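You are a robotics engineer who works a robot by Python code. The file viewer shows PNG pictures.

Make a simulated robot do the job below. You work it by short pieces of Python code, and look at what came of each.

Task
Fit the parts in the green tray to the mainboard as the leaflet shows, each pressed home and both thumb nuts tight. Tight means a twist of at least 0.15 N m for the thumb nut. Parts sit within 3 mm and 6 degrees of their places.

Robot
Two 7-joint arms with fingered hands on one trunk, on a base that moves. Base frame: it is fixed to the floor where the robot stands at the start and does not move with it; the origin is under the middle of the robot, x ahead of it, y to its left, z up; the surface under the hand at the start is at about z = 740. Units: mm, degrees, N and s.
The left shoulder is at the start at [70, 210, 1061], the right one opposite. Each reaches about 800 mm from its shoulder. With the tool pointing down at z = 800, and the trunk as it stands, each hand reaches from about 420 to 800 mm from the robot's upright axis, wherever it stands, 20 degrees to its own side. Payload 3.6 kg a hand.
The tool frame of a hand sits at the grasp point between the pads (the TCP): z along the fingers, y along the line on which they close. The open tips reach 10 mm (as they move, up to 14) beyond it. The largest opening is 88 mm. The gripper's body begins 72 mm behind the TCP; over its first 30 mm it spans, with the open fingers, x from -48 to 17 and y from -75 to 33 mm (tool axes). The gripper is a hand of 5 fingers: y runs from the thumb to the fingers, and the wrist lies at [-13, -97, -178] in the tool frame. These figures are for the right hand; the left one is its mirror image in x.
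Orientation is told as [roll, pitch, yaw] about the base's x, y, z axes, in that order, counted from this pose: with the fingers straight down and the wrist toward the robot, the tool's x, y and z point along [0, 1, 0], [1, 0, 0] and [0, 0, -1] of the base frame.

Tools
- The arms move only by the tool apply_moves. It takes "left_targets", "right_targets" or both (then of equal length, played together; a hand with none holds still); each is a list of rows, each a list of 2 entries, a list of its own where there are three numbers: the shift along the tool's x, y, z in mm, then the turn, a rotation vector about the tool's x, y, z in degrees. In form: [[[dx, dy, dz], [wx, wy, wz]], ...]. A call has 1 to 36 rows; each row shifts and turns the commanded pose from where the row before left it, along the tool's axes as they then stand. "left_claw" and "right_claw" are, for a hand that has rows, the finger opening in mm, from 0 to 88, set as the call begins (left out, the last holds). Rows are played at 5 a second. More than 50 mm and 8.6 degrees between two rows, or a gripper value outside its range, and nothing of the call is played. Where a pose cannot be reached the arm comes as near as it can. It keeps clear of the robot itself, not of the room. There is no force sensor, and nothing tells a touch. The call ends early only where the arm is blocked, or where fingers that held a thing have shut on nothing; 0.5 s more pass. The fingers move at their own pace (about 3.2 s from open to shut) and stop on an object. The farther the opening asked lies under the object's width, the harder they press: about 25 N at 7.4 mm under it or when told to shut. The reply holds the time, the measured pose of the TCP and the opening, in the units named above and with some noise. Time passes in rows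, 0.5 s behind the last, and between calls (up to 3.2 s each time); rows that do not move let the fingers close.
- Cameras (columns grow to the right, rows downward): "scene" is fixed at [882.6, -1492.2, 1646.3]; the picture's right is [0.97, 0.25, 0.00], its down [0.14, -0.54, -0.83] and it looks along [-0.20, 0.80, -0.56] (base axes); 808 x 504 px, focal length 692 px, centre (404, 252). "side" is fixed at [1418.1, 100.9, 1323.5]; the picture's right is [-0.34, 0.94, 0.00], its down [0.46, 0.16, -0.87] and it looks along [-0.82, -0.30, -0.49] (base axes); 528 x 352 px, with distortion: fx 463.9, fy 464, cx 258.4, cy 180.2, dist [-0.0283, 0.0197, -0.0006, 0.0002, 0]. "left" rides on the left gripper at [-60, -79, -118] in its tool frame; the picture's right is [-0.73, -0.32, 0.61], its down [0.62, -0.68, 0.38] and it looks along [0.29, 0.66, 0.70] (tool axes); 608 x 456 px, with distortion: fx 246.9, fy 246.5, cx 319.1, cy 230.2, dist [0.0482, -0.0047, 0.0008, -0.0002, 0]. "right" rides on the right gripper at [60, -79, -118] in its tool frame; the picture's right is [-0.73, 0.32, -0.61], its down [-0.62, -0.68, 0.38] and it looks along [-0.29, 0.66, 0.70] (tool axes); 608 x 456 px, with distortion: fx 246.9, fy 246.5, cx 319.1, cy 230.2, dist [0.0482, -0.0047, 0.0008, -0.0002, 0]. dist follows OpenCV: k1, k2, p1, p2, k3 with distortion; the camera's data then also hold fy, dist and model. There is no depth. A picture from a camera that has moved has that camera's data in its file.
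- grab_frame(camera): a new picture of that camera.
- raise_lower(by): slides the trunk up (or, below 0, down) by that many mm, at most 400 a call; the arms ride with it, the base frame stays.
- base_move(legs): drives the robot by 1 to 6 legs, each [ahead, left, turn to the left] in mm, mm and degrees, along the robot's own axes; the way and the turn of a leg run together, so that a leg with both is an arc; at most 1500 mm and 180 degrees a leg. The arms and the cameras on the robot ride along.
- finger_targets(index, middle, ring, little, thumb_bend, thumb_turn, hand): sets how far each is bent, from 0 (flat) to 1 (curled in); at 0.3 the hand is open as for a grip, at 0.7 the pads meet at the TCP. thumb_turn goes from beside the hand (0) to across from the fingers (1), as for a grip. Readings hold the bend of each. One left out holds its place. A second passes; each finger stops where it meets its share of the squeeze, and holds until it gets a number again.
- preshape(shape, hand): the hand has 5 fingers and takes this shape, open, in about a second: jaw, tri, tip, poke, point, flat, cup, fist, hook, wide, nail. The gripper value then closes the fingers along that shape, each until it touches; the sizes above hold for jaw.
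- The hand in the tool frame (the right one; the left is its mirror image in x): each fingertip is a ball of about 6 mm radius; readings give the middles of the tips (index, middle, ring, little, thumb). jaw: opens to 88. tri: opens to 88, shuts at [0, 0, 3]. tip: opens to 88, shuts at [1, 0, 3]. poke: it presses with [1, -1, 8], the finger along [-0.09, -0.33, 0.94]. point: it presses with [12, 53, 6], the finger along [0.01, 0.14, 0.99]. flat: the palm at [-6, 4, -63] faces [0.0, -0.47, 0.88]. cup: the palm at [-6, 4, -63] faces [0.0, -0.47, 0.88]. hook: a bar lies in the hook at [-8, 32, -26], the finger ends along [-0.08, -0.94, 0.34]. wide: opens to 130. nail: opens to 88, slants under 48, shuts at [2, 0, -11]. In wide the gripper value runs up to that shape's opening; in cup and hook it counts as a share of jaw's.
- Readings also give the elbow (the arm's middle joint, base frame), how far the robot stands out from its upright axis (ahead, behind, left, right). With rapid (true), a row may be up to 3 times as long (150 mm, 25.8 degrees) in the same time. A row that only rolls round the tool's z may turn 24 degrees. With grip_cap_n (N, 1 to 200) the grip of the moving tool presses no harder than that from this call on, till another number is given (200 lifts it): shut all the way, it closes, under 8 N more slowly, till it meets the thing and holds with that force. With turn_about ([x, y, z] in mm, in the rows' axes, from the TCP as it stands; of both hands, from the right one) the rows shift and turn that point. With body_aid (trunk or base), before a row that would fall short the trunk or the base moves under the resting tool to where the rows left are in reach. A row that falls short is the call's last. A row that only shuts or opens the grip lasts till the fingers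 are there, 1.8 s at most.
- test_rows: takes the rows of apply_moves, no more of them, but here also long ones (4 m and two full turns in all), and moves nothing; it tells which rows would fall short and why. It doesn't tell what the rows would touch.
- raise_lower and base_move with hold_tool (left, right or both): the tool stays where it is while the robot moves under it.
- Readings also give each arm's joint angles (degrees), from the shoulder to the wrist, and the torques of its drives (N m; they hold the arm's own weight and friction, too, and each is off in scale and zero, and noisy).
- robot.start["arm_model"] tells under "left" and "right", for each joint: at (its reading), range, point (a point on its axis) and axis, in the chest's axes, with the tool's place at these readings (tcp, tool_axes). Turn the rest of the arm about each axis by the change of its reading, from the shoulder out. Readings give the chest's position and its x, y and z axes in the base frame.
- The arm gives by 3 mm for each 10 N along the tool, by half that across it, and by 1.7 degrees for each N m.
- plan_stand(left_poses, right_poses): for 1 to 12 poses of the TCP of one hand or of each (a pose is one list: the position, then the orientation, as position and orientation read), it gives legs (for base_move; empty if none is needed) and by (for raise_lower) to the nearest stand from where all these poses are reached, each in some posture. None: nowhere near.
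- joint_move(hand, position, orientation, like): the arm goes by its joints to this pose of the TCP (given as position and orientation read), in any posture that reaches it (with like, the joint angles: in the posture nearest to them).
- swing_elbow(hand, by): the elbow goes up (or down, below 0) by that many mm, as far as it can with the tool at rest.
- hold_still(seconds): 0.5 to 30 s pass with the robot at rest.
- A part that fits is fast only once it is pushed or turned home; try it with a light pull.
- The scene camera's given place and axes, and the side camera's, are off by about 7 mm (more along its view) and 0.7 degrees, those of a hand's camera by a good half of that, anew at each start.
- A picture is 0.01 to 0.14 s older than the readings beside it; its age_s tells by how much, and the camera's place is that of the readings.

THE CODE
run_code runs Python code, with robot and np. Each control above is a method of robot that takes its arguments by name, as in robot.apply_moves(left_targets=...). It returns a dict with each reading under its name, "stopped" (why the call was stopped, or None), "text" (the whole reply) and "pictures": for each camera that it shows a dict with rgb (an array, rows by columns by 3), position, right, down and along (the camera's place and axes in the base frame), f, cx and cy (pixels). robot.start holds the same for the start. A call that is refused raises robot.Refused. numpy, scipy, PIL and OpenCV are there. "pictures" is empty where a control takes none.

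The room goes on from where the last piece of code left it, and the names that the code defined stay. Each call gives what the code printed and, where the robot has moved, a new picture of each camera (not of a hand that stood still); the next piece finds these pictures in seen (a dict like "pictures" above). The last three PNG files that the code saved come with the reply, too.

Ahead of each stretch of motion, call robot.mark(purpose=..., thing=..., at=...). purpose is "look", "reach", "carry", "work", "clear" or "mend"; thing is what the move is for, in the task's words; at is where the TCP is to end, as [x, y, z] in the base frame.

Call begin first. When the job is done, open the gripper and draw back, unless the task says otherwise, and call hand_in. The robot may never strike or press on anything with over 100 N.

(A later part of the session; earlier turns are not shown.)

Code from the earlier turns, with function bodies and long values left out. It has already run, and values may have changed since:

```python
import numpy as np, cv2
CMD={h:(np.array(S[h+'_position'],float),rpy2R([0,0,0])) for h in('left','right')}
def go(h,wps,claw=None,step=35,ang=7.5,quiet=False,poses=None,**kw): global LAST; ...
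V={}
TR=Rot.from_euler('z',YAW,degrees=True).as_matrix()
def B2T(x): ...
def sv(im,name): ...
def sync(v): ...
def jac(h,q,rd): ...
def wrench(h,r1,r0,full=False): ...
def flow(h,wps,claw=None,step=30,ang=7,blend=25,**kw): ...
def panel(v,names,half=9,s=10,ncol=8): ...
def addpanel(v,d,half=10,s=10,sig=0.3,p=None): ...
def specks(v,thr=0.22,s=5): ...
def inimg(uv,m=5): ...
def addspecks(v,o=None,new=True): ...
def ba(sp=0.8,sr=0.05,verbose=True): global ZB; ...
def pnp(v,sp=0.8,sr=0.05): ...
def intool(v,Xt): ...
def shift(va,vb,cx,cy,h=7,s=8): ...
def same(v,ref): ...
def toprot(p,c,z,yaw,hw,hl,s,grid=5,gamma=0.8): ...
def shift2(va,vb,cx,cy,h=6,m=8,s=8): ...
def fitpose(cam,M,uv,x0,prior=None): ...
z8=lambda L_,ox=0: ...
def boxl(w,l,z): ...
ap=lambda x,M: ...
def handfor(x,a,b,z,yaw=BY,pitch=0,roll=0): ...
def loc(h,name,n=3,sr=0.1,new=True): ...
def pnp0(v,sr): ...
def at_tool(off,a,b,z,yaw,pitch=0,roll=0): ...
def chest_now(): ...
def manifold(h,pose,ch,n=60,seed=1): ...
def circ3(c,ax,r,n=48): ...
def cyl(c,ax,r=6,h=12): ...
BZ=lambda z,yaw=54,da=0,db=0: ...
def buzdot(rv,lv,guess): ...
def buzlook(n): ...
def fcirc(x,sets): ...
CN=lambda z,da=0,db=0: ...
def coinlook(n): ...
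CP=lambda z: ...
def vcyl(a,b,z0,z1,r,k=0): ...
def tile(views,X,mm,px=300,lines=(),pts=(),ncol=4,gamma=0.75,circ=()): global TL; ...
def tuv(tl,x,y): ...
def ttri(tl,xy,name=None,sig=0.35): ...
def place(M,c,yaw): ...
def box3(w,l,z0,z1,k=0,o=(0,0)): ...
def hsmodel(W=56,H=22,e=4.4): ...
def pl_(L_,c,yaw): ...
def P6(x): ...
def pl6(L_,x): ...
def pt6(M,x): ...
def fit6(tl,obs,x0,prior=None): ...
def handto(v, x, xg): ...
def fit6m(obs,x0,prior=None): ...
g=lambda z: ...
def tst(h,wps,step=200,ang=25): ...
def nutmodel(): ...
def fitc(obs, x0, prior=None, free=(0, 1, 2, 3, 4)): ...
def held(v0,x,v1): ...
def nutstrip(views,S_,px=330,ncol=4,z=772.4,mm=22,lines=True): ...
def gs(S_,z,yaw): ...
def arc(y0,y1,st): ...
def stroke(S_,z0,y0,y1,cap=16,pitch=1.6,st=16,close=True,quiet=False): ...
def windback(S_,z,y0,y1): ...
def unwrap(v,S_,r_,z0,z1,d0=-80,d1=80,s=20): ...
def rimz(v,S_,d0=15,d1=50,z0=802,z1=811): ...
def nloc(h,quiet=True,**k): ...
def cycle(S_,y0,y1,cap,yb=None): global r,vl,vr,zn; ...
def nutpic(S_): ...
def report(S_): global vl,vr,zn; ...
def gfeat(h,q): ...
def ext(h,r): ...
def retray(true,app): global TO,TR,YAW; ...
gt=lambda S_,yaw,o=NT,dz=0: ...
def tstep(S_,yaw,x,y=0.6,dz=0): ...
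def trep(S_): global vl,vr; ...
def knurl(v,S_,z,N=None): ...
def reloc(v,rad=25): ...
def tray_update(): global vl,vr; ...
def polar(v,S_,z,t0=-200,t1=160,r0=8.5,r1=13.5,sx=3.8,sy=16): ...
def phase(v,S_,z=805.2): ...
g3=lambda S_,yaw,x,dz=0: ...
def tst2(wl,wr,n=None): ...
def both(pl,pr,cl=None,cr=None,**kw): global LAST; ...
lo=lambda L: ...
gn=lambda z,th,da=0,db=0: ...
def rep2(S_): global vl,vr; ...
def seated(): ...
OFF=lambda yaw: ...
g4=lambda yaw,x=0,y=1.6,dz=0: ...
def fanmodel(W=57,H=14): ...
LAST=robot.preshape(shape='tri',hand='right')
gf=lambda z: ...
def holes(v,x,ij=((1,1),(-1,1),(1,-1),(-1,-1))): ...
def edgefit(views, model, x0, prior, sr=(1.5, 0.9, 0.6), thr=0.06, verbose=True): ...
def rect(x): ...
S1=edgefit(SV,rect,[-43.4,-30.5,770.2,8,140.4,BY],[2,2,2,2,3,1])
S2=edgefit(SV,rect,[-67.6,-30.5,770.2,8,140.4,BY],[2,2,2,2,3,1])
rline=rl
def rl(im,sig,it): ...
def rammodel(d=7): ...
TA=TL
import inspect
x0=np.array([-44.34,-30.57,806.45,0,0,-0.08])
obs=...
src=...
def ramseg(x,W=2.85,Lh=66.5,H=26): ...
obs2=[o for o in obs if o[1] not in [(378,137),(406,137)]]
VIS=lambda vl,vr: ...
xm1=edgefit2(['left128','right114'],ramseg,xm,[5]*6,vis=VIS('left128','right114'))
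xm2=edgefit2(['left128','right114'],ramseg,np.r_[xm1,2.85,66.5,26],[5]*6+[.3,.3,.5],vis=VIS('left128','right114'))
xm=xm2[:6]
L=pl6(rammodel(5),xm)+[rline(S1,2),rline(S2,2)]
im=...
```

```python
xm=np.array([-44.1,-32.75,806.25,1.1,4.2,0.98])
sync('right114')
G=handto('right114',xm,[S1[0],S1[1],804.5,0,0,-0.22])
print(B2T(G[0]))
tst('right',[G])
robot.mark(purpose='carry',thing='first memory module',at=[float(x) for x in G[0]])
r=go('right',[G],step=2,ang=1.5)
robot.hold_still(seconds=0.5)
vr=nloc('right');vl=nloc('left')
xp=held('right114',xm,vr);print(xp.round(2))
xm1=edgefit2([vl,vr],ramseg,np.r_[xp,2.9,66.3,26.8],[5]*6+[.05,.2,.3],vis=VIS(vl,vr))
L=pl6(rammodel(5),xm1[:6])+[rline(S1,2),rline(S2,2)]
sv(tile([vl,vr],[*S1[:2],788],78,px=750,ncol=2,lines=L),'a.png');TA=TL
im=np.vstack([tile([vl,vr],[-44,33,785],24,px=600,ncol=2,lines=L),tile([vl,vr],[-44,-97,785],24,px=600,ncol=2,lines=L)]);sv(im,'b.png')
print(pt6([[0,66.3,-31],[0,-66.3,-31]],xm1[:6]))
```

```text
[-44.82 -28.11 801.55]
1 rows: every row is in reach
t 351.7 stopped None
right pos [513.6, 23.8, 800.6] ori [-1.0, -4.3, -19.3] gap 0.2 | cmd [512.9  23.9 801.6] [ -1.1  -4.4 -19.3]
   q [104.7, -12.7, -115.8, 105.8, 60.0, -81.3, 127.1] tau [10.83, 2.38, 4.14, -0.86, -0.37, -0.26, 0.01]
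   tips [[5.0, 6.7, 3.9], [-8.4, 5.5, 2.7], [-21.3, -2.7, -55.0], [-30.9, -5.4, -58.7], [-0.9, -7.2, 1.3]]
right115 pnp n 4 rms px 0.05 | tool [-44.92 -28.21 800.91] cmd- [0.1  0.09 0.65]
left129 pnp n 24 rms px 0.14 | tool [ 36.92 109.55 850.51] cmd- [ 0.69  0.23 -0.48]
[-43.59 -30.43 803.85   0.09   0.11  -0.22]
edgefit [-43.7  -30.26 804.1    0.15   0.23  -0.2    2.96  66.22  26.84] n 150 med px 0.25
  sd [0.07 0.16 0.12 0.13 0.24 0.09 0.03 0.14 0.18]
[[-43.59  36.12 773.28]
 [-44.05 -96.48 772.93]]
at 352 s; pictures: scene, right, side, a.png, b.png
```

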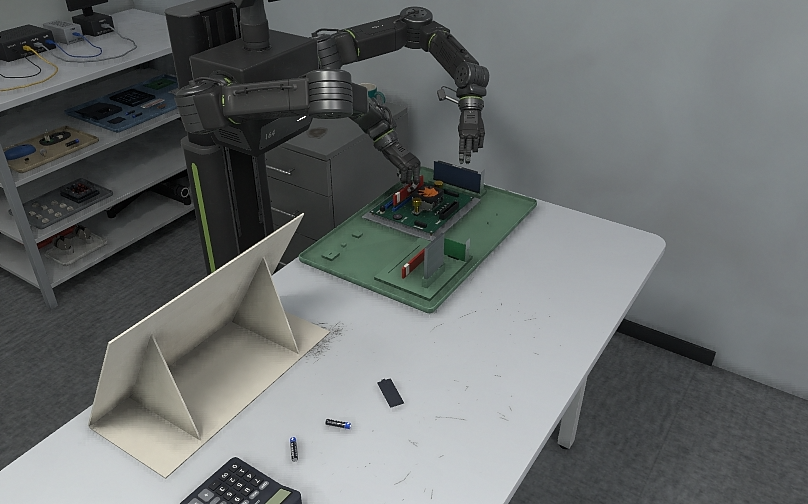

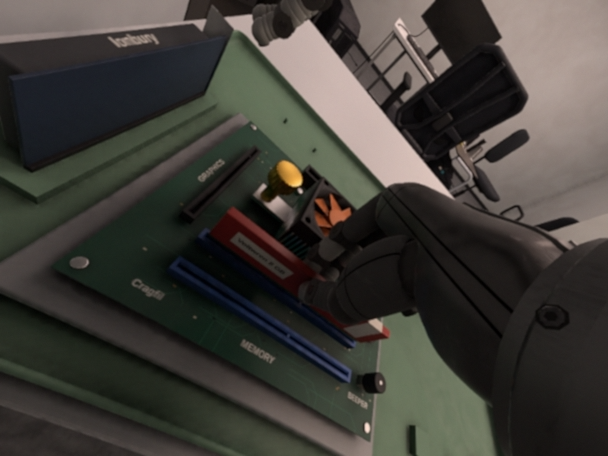

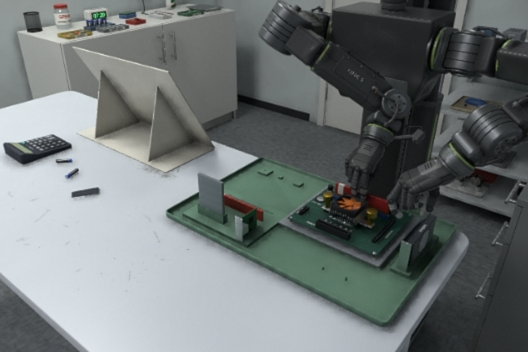

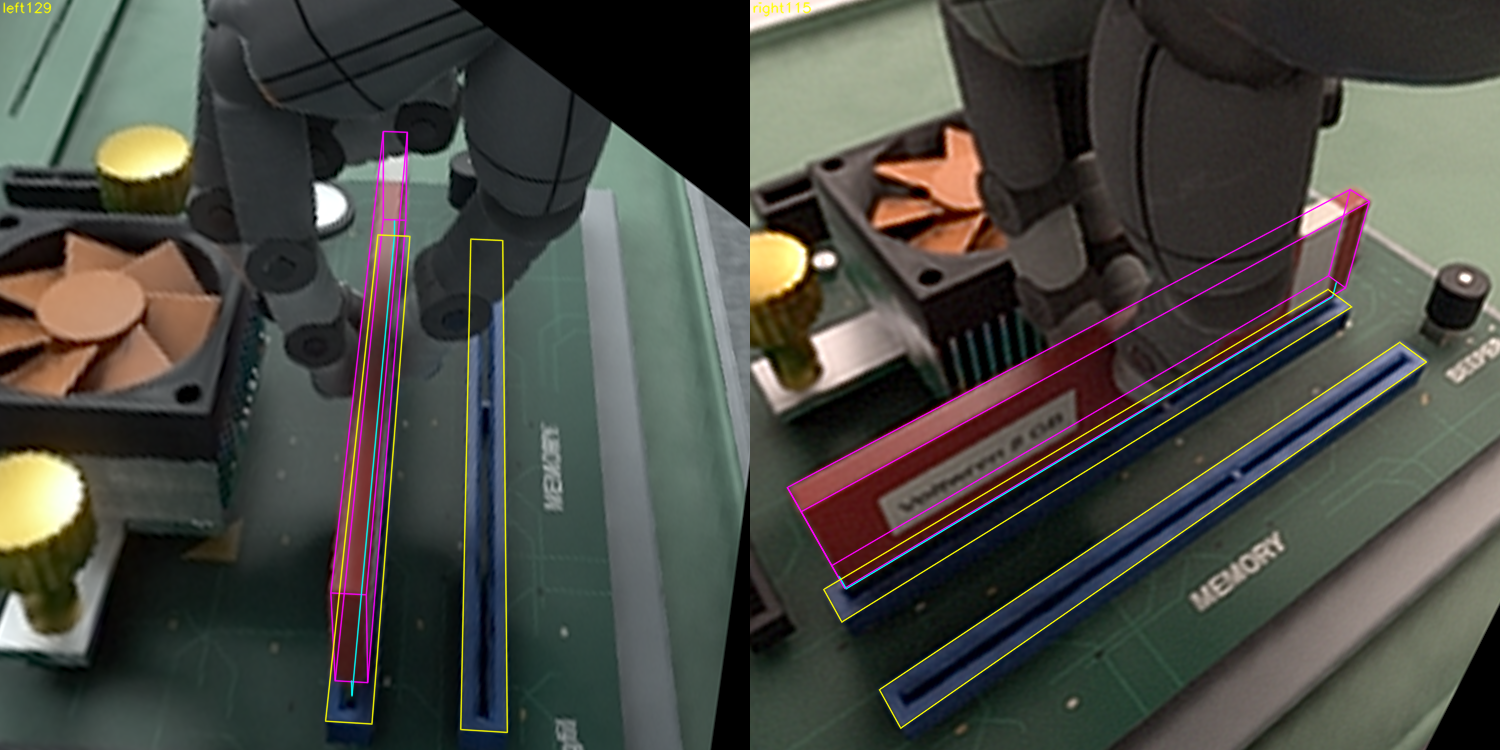

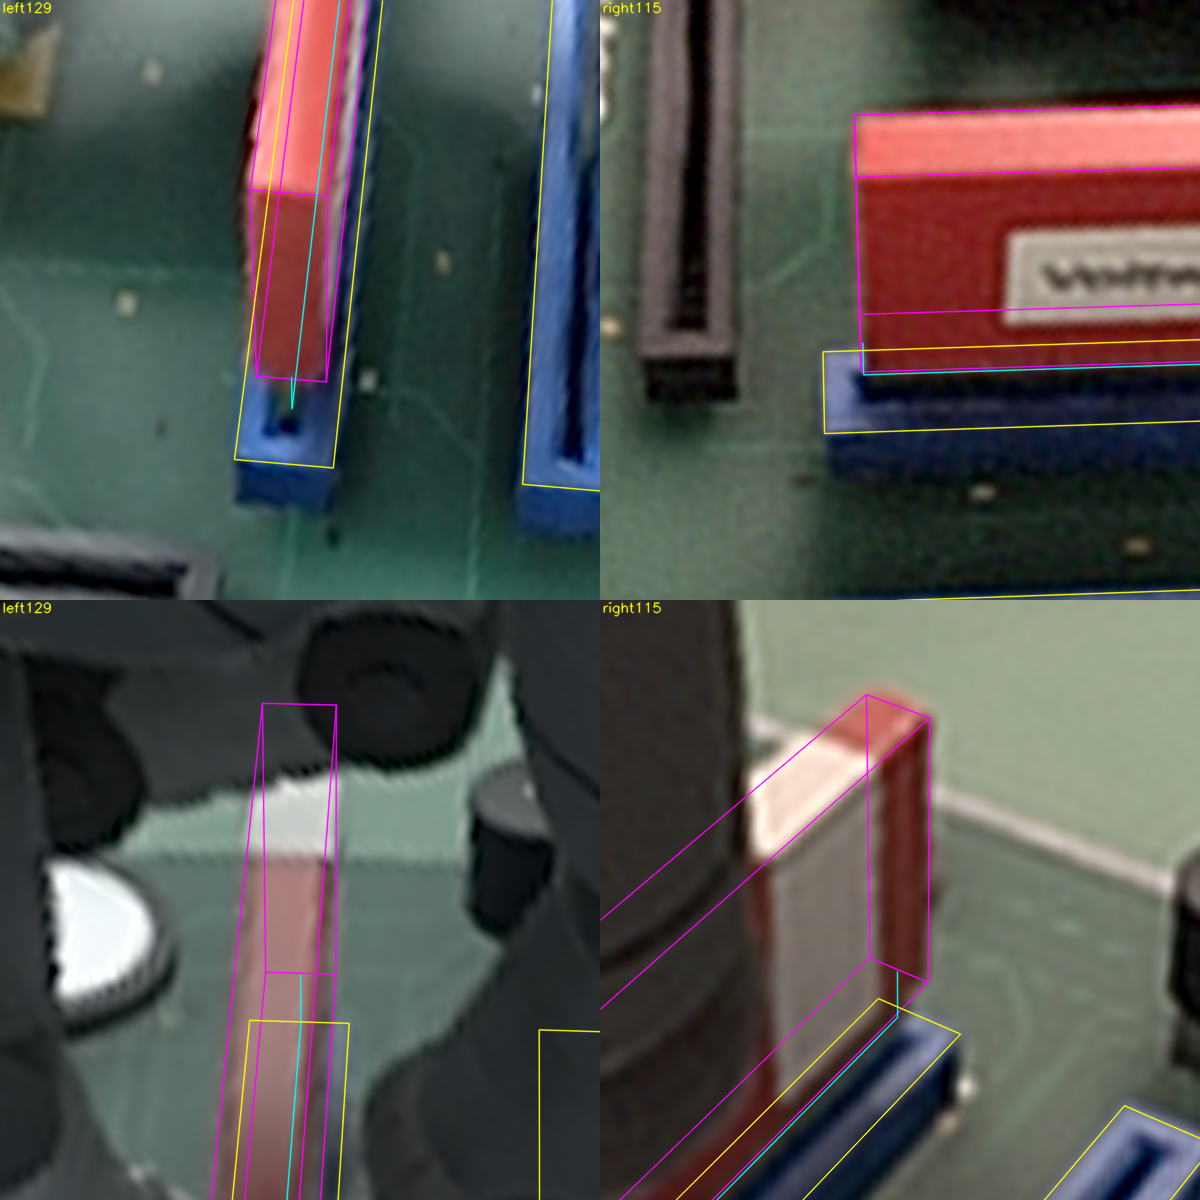

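```python
vH=vr;xH=xm1[:6].copy()
p,R=CMD['right']
d=lambda a,b,z:TR@np.array([a,b,z],float)
tst('right',[(p+d(0.3,0,-8),R),(p+d(0.3,0,-20),R)])
r0=V[vr]['rd']
robot.mark(purpose='carry',thing='first memory module',at=[float(x) for x in p+d(0.3,0,-8)])
r=go('right',[(p+d(0.3,0,-2),R),(p+d(0.3,0,-8),R)],step=2,grip_cap_n=25,claw=0)
print(wrench('right',r,r0).round(1),ext('right',r))
vr=nloc('right');vl=nloc('left')
xp=held(vH,xH,vr);print(xp.round(2))
xm1=edgefit2([vl,vr],ramseg,np.r_[xp,2.9,66.3,26.8],[5]*6+[.05,.2,.3],vis=VIS(vl,vr))
L=pl6(rammodel(5),xm1[:6])+[rline(S1,2),rline(S2,2)]
im=np.vstack([tile([vl,vr],[-44,33,780],24,px=600,ncol=2),tile([vl,vr],[-44,-97,780],24,px=600,ncol=2)]);sv(im,'b.png')
```

```text
2 rows: every row is in reach
t 353.5 stopped None
right pos [514.7, 23.3, 798.5] ori [-1.0, -4.5, -19.2] gap 0.2 | cmd [513.2  23.8 793.6] [ -1.1  -4.4 -19.3]
   q [104.1, -12.9, -116.2, 105.5, 59.4, -81.3, 127.3] tau [6.64, 2.28, 1.19, 0.35, 0.65, 0.57, -0.14]
   tips [[7.2, 3.2, 2.9], [-7.7, 7.9, 3.4], [-21.3, -2.7, -55.0], [-30.9, -5.4, -58.7], [-2.8, -7.4, 1.0]]
[-0.2 -0.4 12.3] [-0.58 -1.29 12.71 -0.   -0.   -0.04]
right116 pnp n 4 rms px 0.06 | tool [-44.63 -28.02 798.25] cmd- [ 0.11 -0.09 -4.69]
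left130 pnp n 25 rms px 0.16 | tool [ 36.4  109.51 850.5 ] cmd- [ 1.2   0.27 -0.47]
[-43.42 -30.08 801.45   0.16   0.1   -0.18]
edgefit [-43.58 -30.47 800.19   0.2   -2.71  -0.26   2.63  65.84  30.22] n 99 med px 0.26
  sd [0.11 0.26 0.19 0.18 0.32 0.1  0.05 0.23 0.39]
at 354 s; pictures: scene, side, b.png
```

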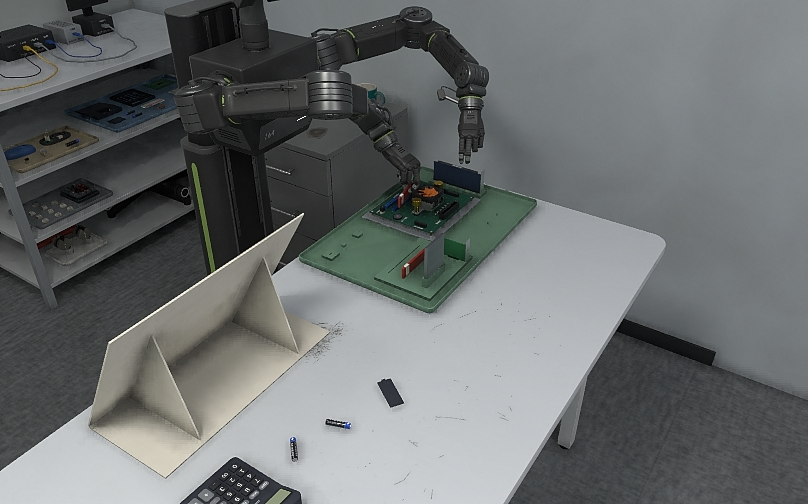

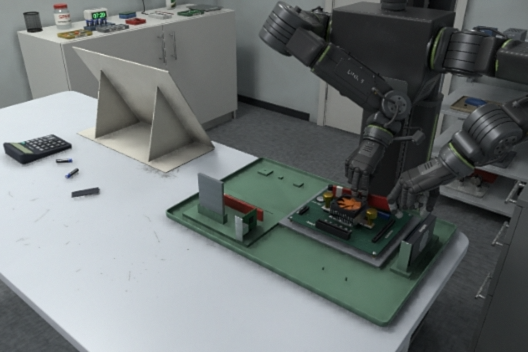

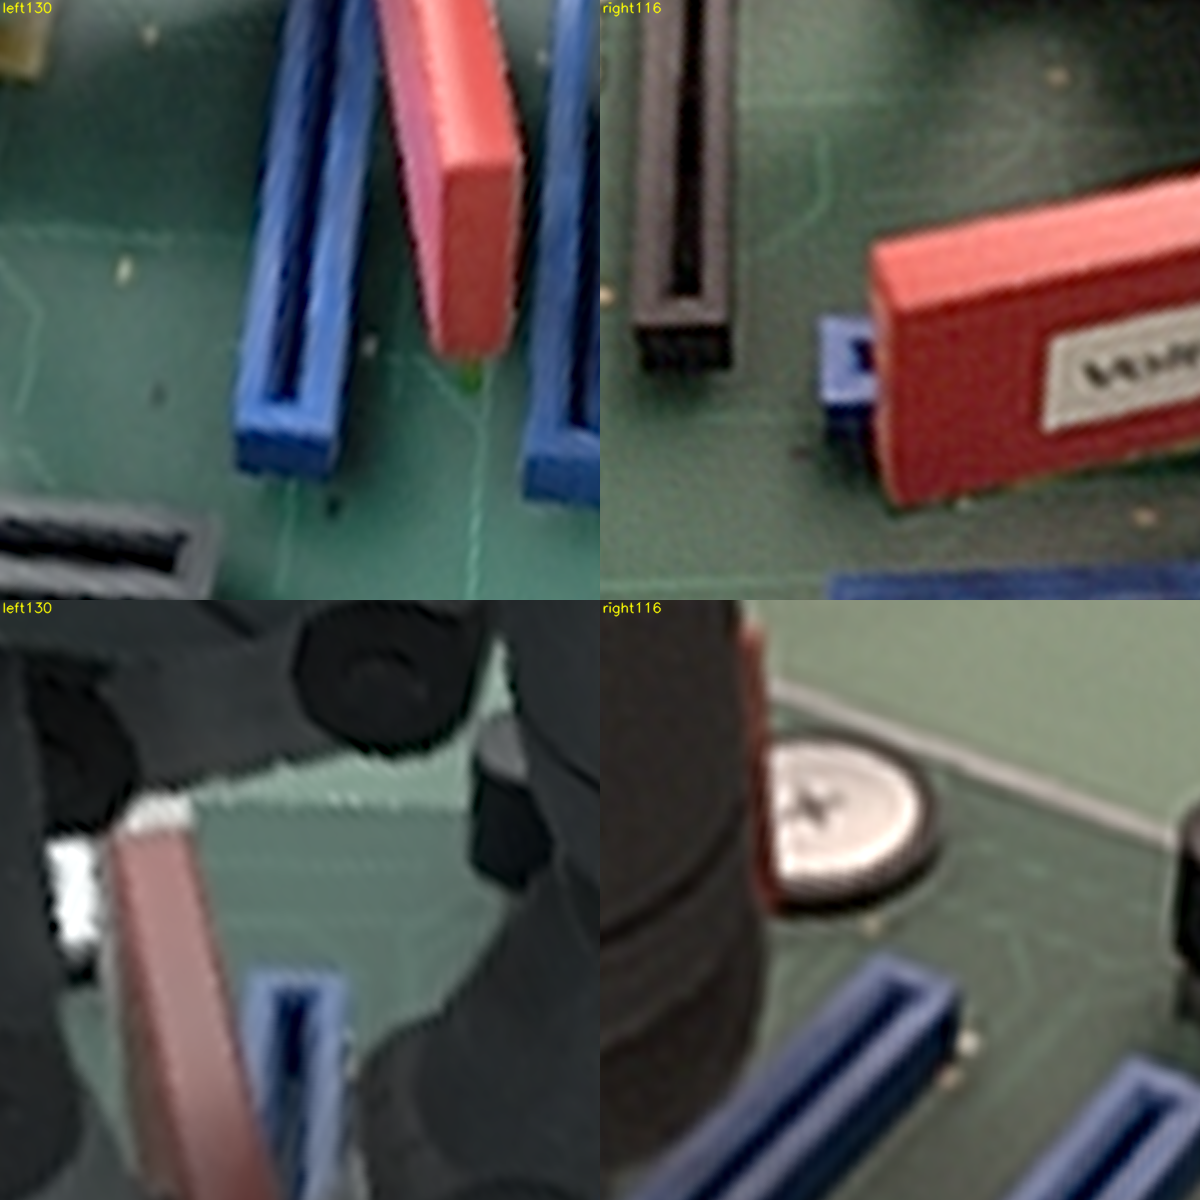

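```python
p,R=CMD['right']
robot.mark(purpose='mend',thing='first memory module',at=[float(x) for x in p+d(0,0,8.5)])
r=go('right',[(p+d(0,0,8.5),R)],step=3)
print(ext('right',r))
vr=nloc('right');vl=nloc('left')
xp=held(vH,xH,vr);xp[5]+=14;print(xp.round(2))
L=pl6(rammodel(5),xp)+[rline(S1,2),rline(S2,2)]
sv(tile([vl,vr],[*S1[:2],788],78,px=750,ncol=2,lines=L),'a.png');TA=TL
sv(tile([vl,vr],[*S1[:2],788],78,px=750,ncol=2),'b.png');TA=TL
```

```text
t 354.9 stopped None
right pos [513.4, 23.2, 801.3] ori [-1.0, -4.2, -19.2] gap 0.2 | cmd [513.2  23.8 802.1] [ -1.1  -4.4 -19.3]
   q [105.3, -12.9, -116.0, 106.0, 60.4, -80.8, 127.5] tau [11.73, 2.48, 4.54, -0.99, -0.28, -0.31, -0.07]
   tips [[7.4, 3.7, 2.1], [-6.6, 7.7, 2.6], [-21.3, -2.7, -55.0], [-30.9, -5.4, -58.7], [-1.0, -7.2, 2.4]]
[ 0.52 -0.55 -1.52  0.   -0.   -0.04]
right117 pnp n 4 rms px 0.06 | tool [-45.19 -28.76 801.22] cmd- [0.67 0.65 0.84]
left131 pnp n 19 rms px 0.15 | tool [ 37.   109.57 850.54] cmd- [ 0.6   0.21 -0.5 ]
[-43.96 -30.81 804.41   0.12   0.35  13.82]
at 355 s; pictures: scene, right, side, a.png, b.png
```

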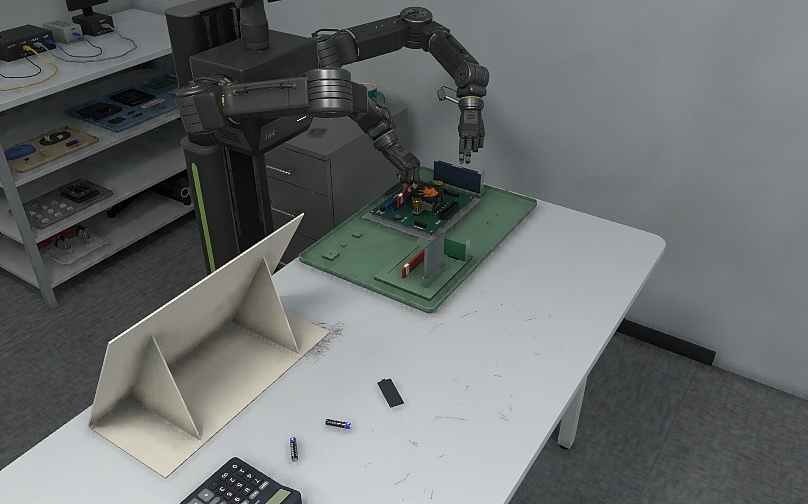

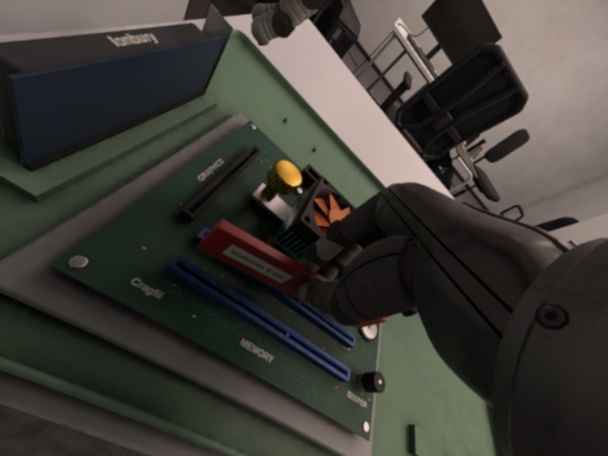

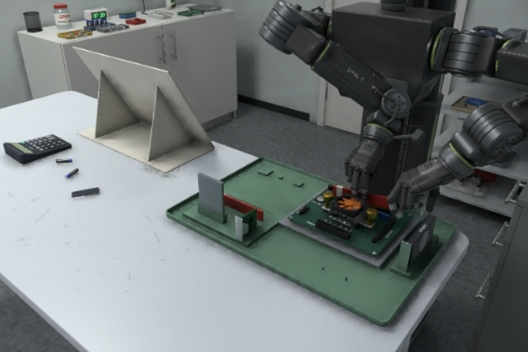

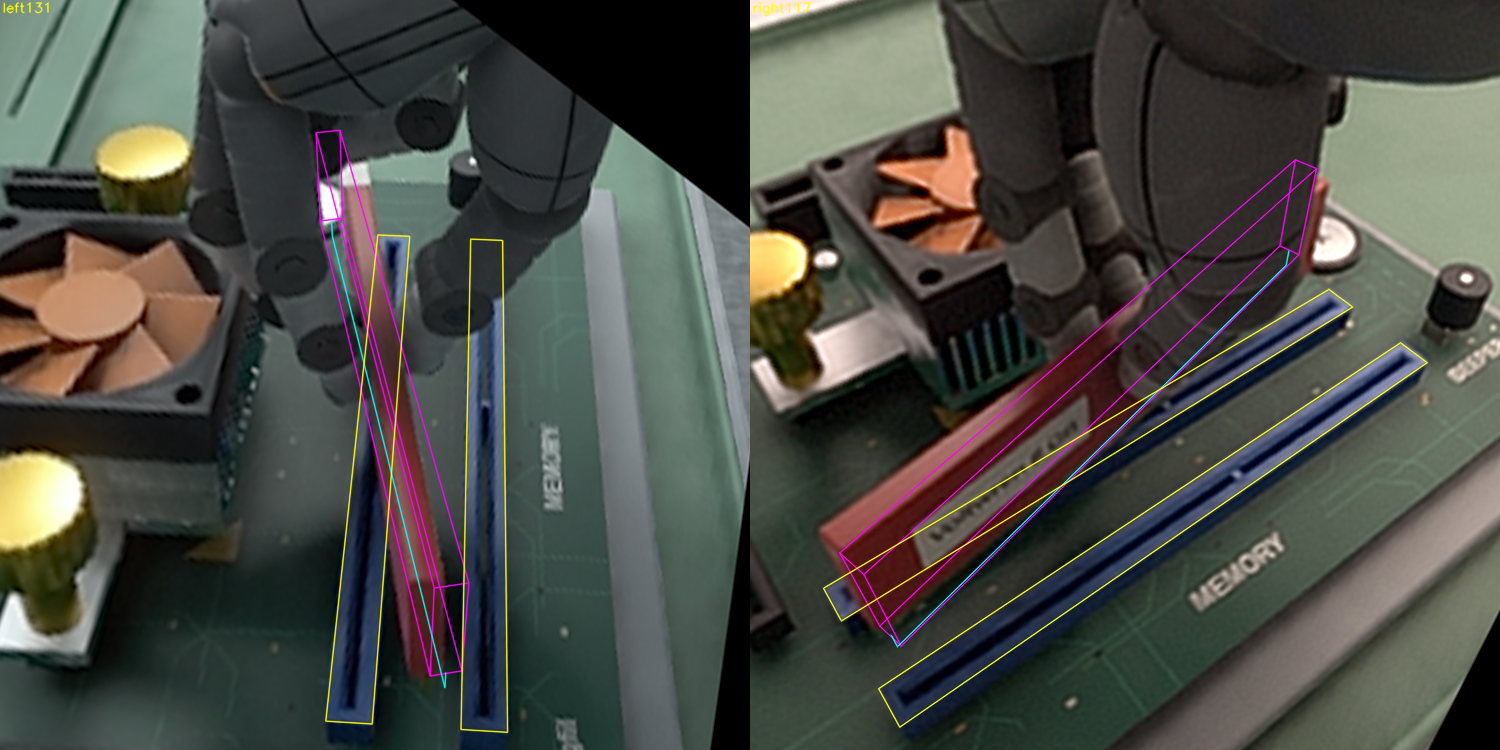

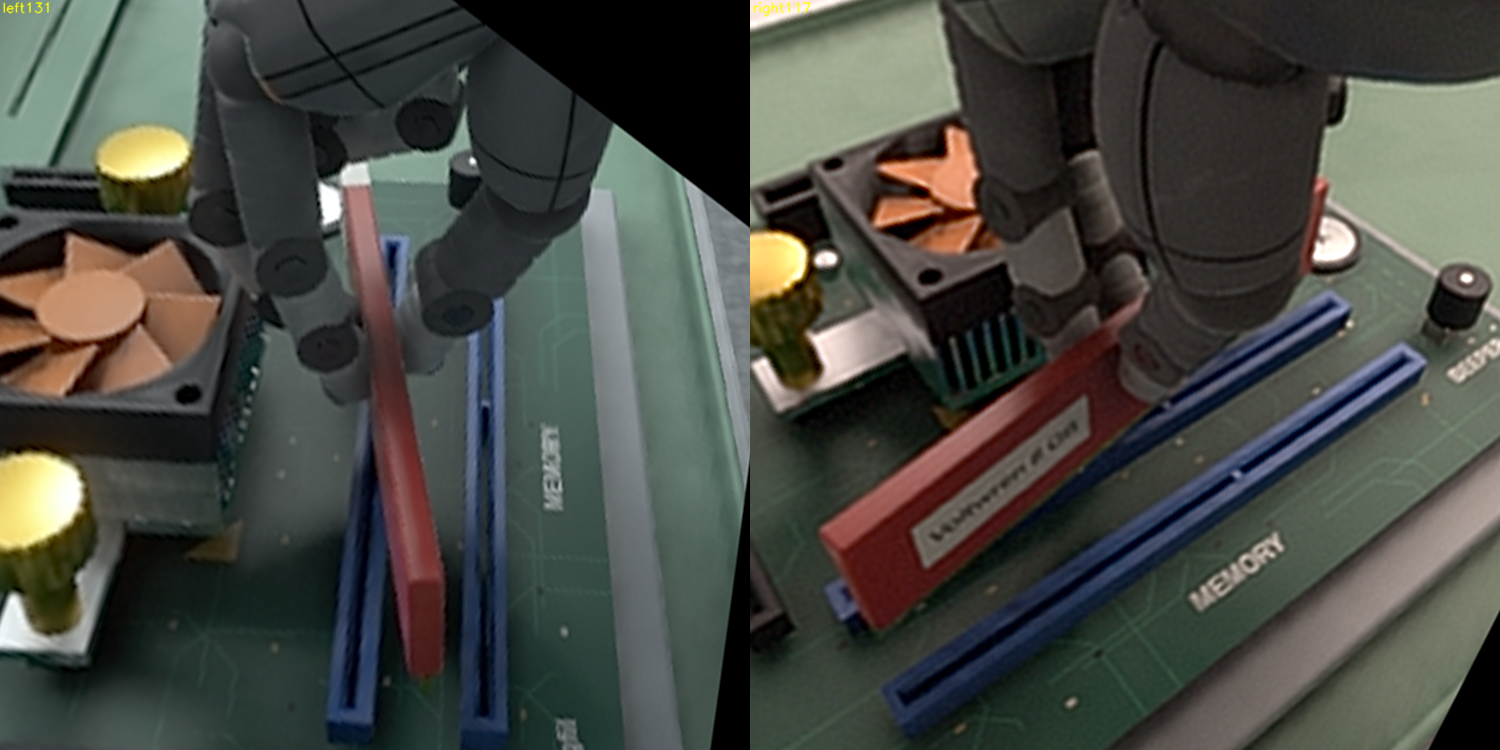

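```python
obs=[((2.85,66.5,0),(411,585)),((-2.85,66.5,0),(443,580)),((2.85,66.5,-26.5),(410,677)),((-2.85,66.5,-26.5),(441,674)),
((2.85,66.5,0),(819,531)),((-2.85,66.5,0),(840,553)),((-2.85,66.5,-26.5),(877,629)),((-2.85,-66.5,0),(1328,181)),((-2.85,-66.5,-26.5),(1309,272))]
xm=fit6(TA,obs,xp)
VIS2=lambda vl,vr:{vl:[0,1,2,3,4,5,8,9],vr:[0,1,2,4,6,10]}
xm1=edgefit2([vl,vr],ramseg,np.r_[xm,2.9,66.3,26.8],[5]*6+[.05,.2,.3],vis=VIS2(vl,vr))
L=pl6(rammodel(5),xm1[:6])+[rline(S1,2),rline(S2,2)]
im=np.vstack([tile([vl,vr],[-50,33,785],24,px=600,ncol=2,lines=L),tile([vl,vr],[-38,-97,785],24,px=600,ncol=2,lines=L)]);sv(im,'b.png')
print(pt6([[0,66.3,-31],[0,-66.3,-31]],xm1[:6]))
G=handto(vr,xm1[:6],[S1[0],S1[1],804.5,0,0,-0.22]);print(B2T(G[0]))
tst('right',[G,(G[0]+d(0,0,-18),G[1])])
```

```text
pose [-44.06 -30.49 804.67   1.8    0.62  10.29] +- [0.13 0.09 0.16 0.11 0.3  0.09] res px [0.7 0.4 0.4 0.  0.3 0.1 0.9 0.4 0.5]
edgefit [-43.87 -30.69 804.09   2.65   1.26  10.46   2.88  66.79  28.23] n 122 med px 0.20
  sd [0.06 0.14 0.17 0.19 0.21 0.05 0.03 0.15 0.25]
[[-56.76  35.73 776.19]
 [-32.84 -94.55 770.06]]
[-44.38 -28.32 801.51]
2 rows: every row is in reach
at 355 s; pictures: scene, side, b.png
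```

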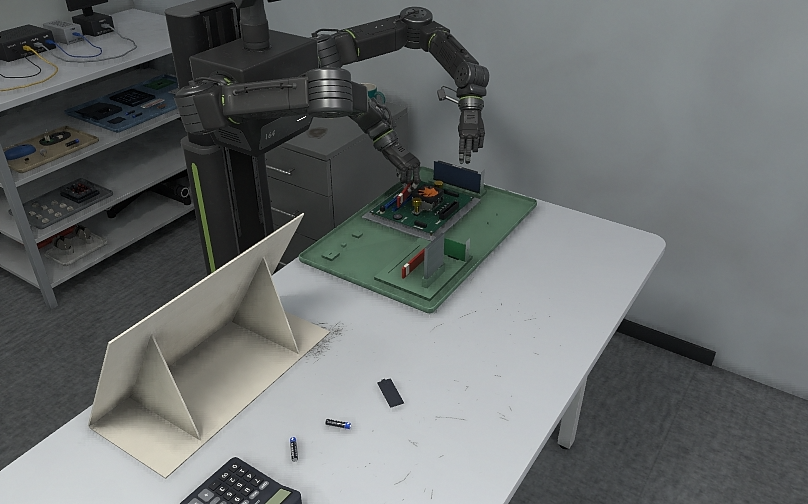

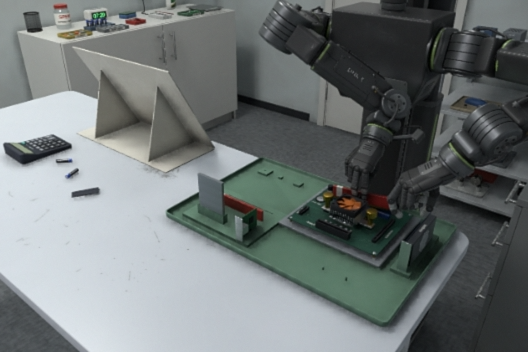

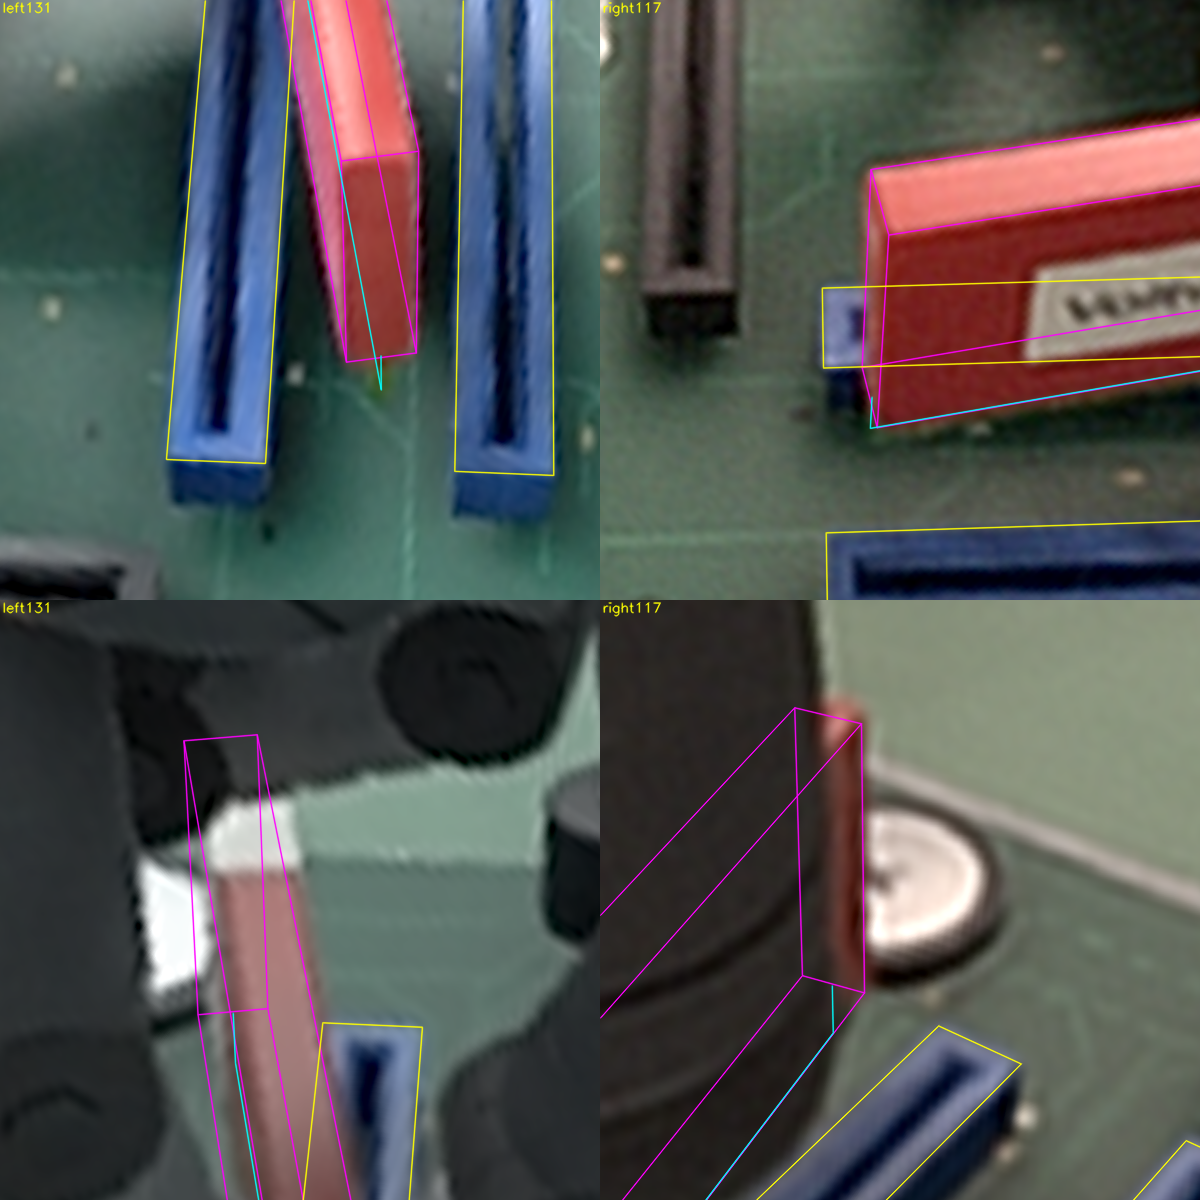

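```python
xm=np.array([-44.05,-30.55,804.6,1.7,0.7,10.1]);v0=vr
G1=handto(v0,xm,[S1[0],S1[1],805.5,0,0,7])
G=handto(v0,xm,[S1[0],S1[1],804.8,0,0,-0.22])
robot.mark(purpose='mend',thing='first memory module',at=[float(x) for x in G[0]])
r=go('right',[G1,G],step=2,ang=2.5)
vr=nloc('right');vl=nloc('left')
xp=held(v0,xm,vr);print(xp.round(2))
xm1=edgefit2([vl,vr],ramseg,np.r_[xp,2.9,66.3,26.8],[5,5,5,1,1,1]+[.05,.2,.3],vis=VIS2(vl,vr))
L=pl6(rammodel(5),xm1[:6])+[rline(S1,2),rline(S2,2)]
sv(tile([vl,vr],[*S1[:2],788],78,px=750,ncol=2,lines=L),'a.png');TA=TL
im=np.vstack([tile([vl,vr],[-44,33,785],24,px=600,ncol=2,lines=L),tile([vl,vr],[-44,-97,785],24,px=600,ncol=2,lines=L)]);sv(im,'b.png')
print(pt6([[0,66.3,-31],[0,-66.3,-31]],xm1[:6]))
```

```text
t 356.2 stopped None
right pos [514.9, 21.5, 801.9] ori [-2.7, -5.1, -29.6] gap 0.2 | cmd [513.3  23.4 801.3] [ -2.5  -5.2 -29.4]
   q [109.9, -19.6, -119.0, 100.5, 71.2, -81.5, 134.2] tau [10.76, 3.49, 3.71, -1.47, -0.23, -0.38, 0.0]
   tips [[7.9, 4.3, 3.9], [-6.6, 7.7, 2.6], [-21.3, -2.7, -55.0], [-30.9, -5.4, -58.7], [-1.0, -7.2, 2.4]]
right118 pnp n 5 rms px 0.09 | tool [-44.34 -28.68 801.14] cmd- [0.08 0.21 0.21]
left132 pnp n 18 rms px 0.14 | tool [ 36.88 109.73 850.58] cmd- [ 0.73  0.06 -0.55]
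[-43.57 -30.53 804.6   -0.15   0.18  -0.22]
edgefit [-43.56 -30.28 805.1    0.53   1.33  -1.35   2.88  66.97  26.7 ] n 109 med px 0.21
  sd [0.08 0.18 0.22 0.22 0.3  0.08 0.03 0.16 0.2 ]
[[-42.7   36.3  774.73]
 [-45.85 -96.26 773.5 ]]
at 356 s; pictures: scene, right, side, a.png, b.png
```

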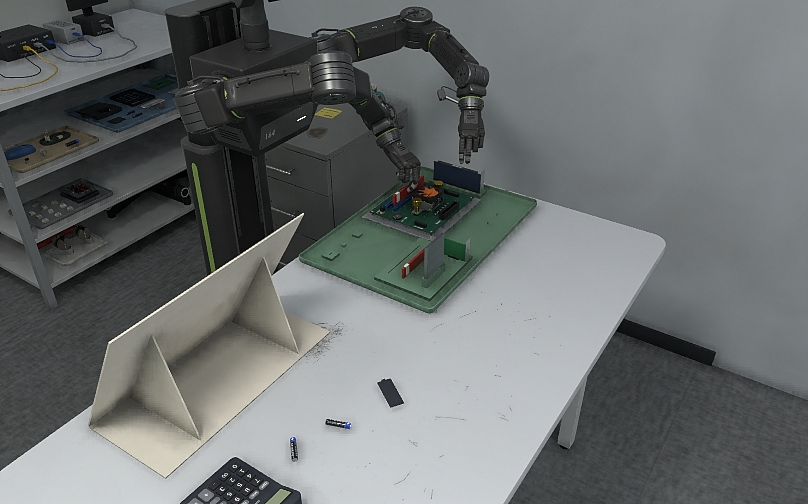

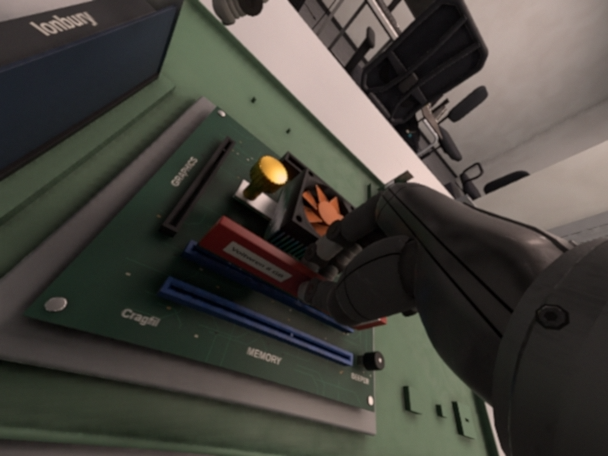

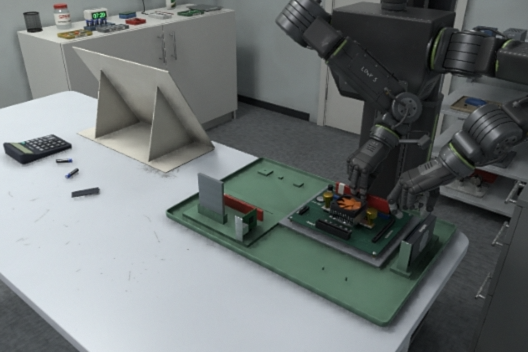

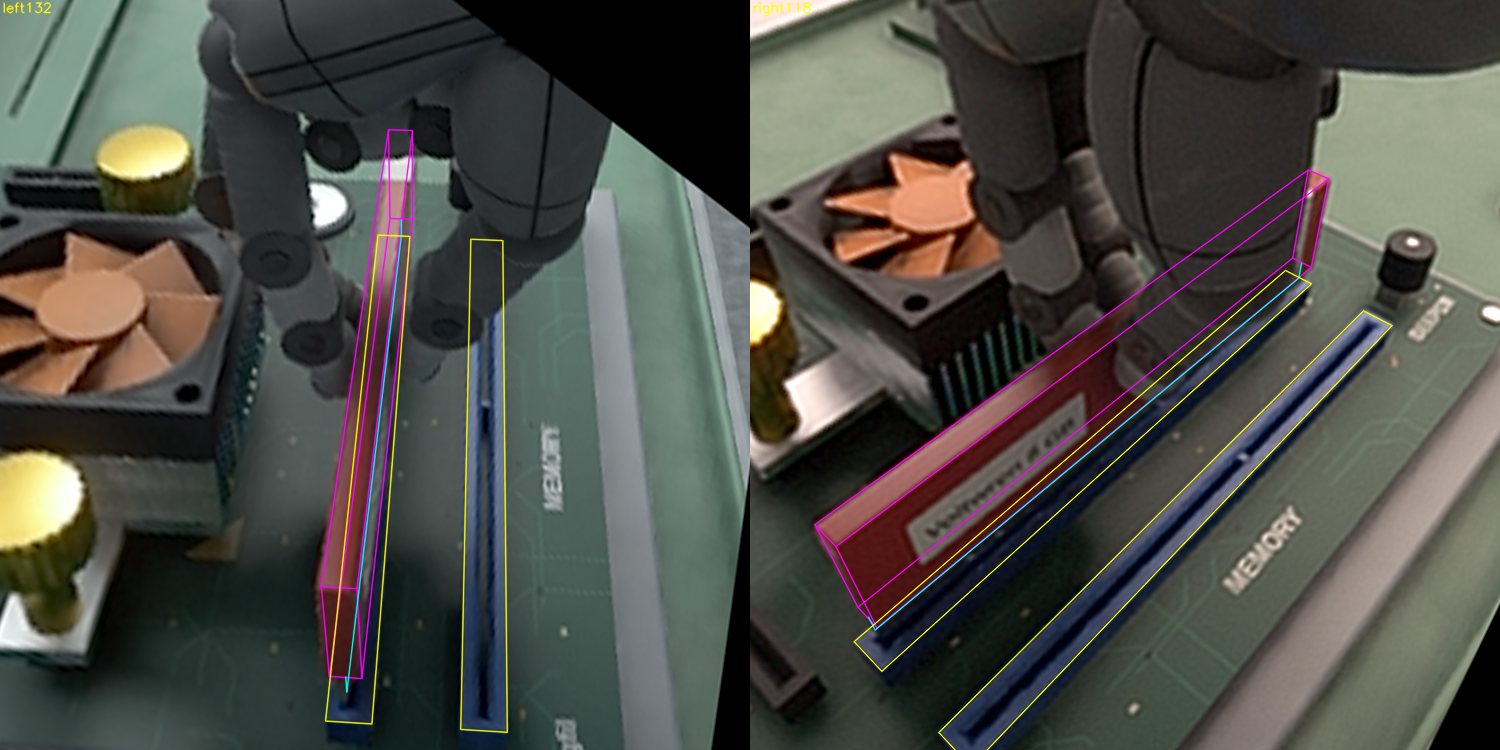

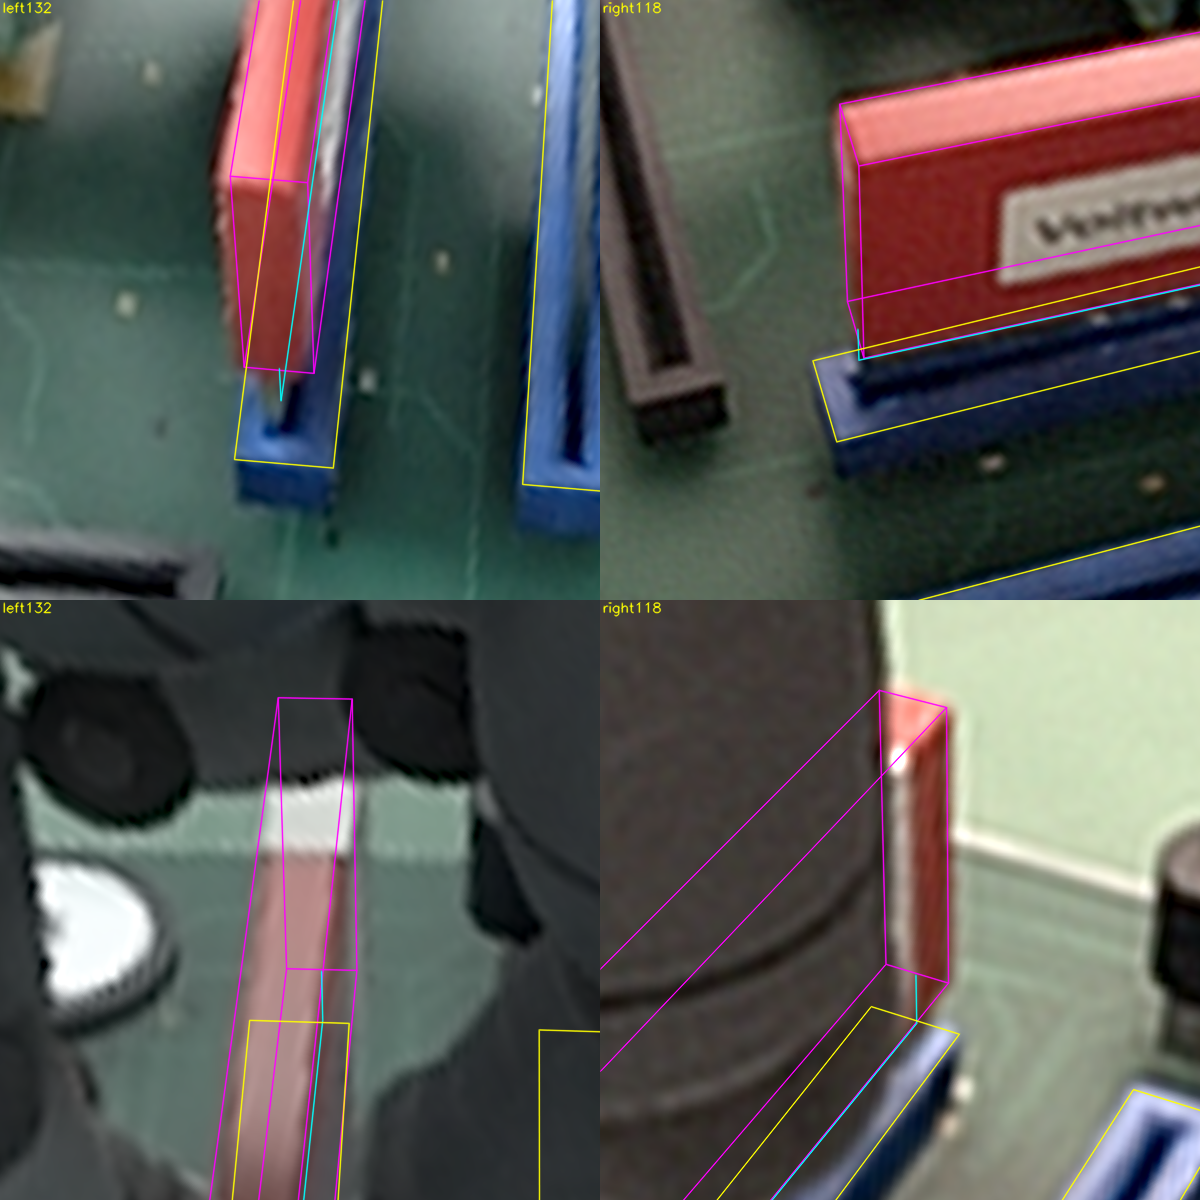

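```python
v0=vr;x0=xm1.copy()
def ramfit(x,pr=[5,5,5,1,1,2],vis=VIS2,quiet=False):
    global vl,vr
    vr=nloc('right');vl=nloc('left')
    x=edgefit2([vl,vr],ramseg,np.r_[x[:6],2.9,66.4,26.8],list(pr)+[.03,.1,.2],vis=vis(vl,vr),sr=(2,1.2,0.8,0.6))[:6]
    print('  ends',pt6([[0,66.3,-31],[0,-66.3,-31]],x).round(2).tolist());return x
def ramshow(x,a=-44,z=785,ln=True):
    global TA
    L=pl6(rammodel(5),x[:6])+[rline(S1,2),rline(S2,2)] if ln else []
    im=np.vstack([tile([vl,vr],[a,33,z],24,px=600,ncol=2,lines=L),tile([vl,vr],[a,-97,z],24,px=600,ncol=2,lines=L)]);sv(im,'b.png')
xm=ramfit(x0)
r=robot.hold_still(seconds=1.5);print(r['right_fingertips'],r['right_bend'])
xm=ramfit(xm)
ramshow(xm)
```

```text
few specks 3 | tool [-42.44 -29.75 802.09] cmd- [-1.81  1.28 -0.74]
left133 pnp n 17 rms px 0.14 | tool [ 36.88 109.7  850.57] cmd- [ 0.72  0.08 -0.53]
edgefit [-43.01 -30.28 801.42   1.59   1.12  -0.91   3.27  66.34  24.78] n 108 med px 0.30
  sd [0.07 0.13 0.25 0.28 0.31 0.06 0.05 0.11 0.28]
  ends [[-42.51, 36.86, 772.28], [-44.7, -95.67, 768.6]]
[[7.9, 5.8, 4.0], [-6.5, 4.1, 2.1], [-21.3, -2.7, -55.0], [-30.9, -5.4, -58.7], [1.9, -7.3, 1.9]] [0.69, 0.71, 1.0, 1.0, 0.69, 1.0]
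few specks 3 | tool [-42.46 -29.73 802.03] cmd- [-1.8   1.26 -0.68]
left134 pnp n 20 rms px 0.13 | tool [ 37.03 109.6  850.51] cmd- [ 0.57  0.18 -0.48]
edgefit [-42.78 -29.79 800.34   0.34   0.01  -1.23   2.9   66.43  26.65] n 76 med px 0.36
  sd [0.08 0.14 0.27 0.27 0.34 0.07 0.03 0.1  0.28]
  ends [[-41.35, 36.68, 769.74], [-44.21, -95.88, 768.95]]
at 358 s; pictures: scene, side, b.png
```

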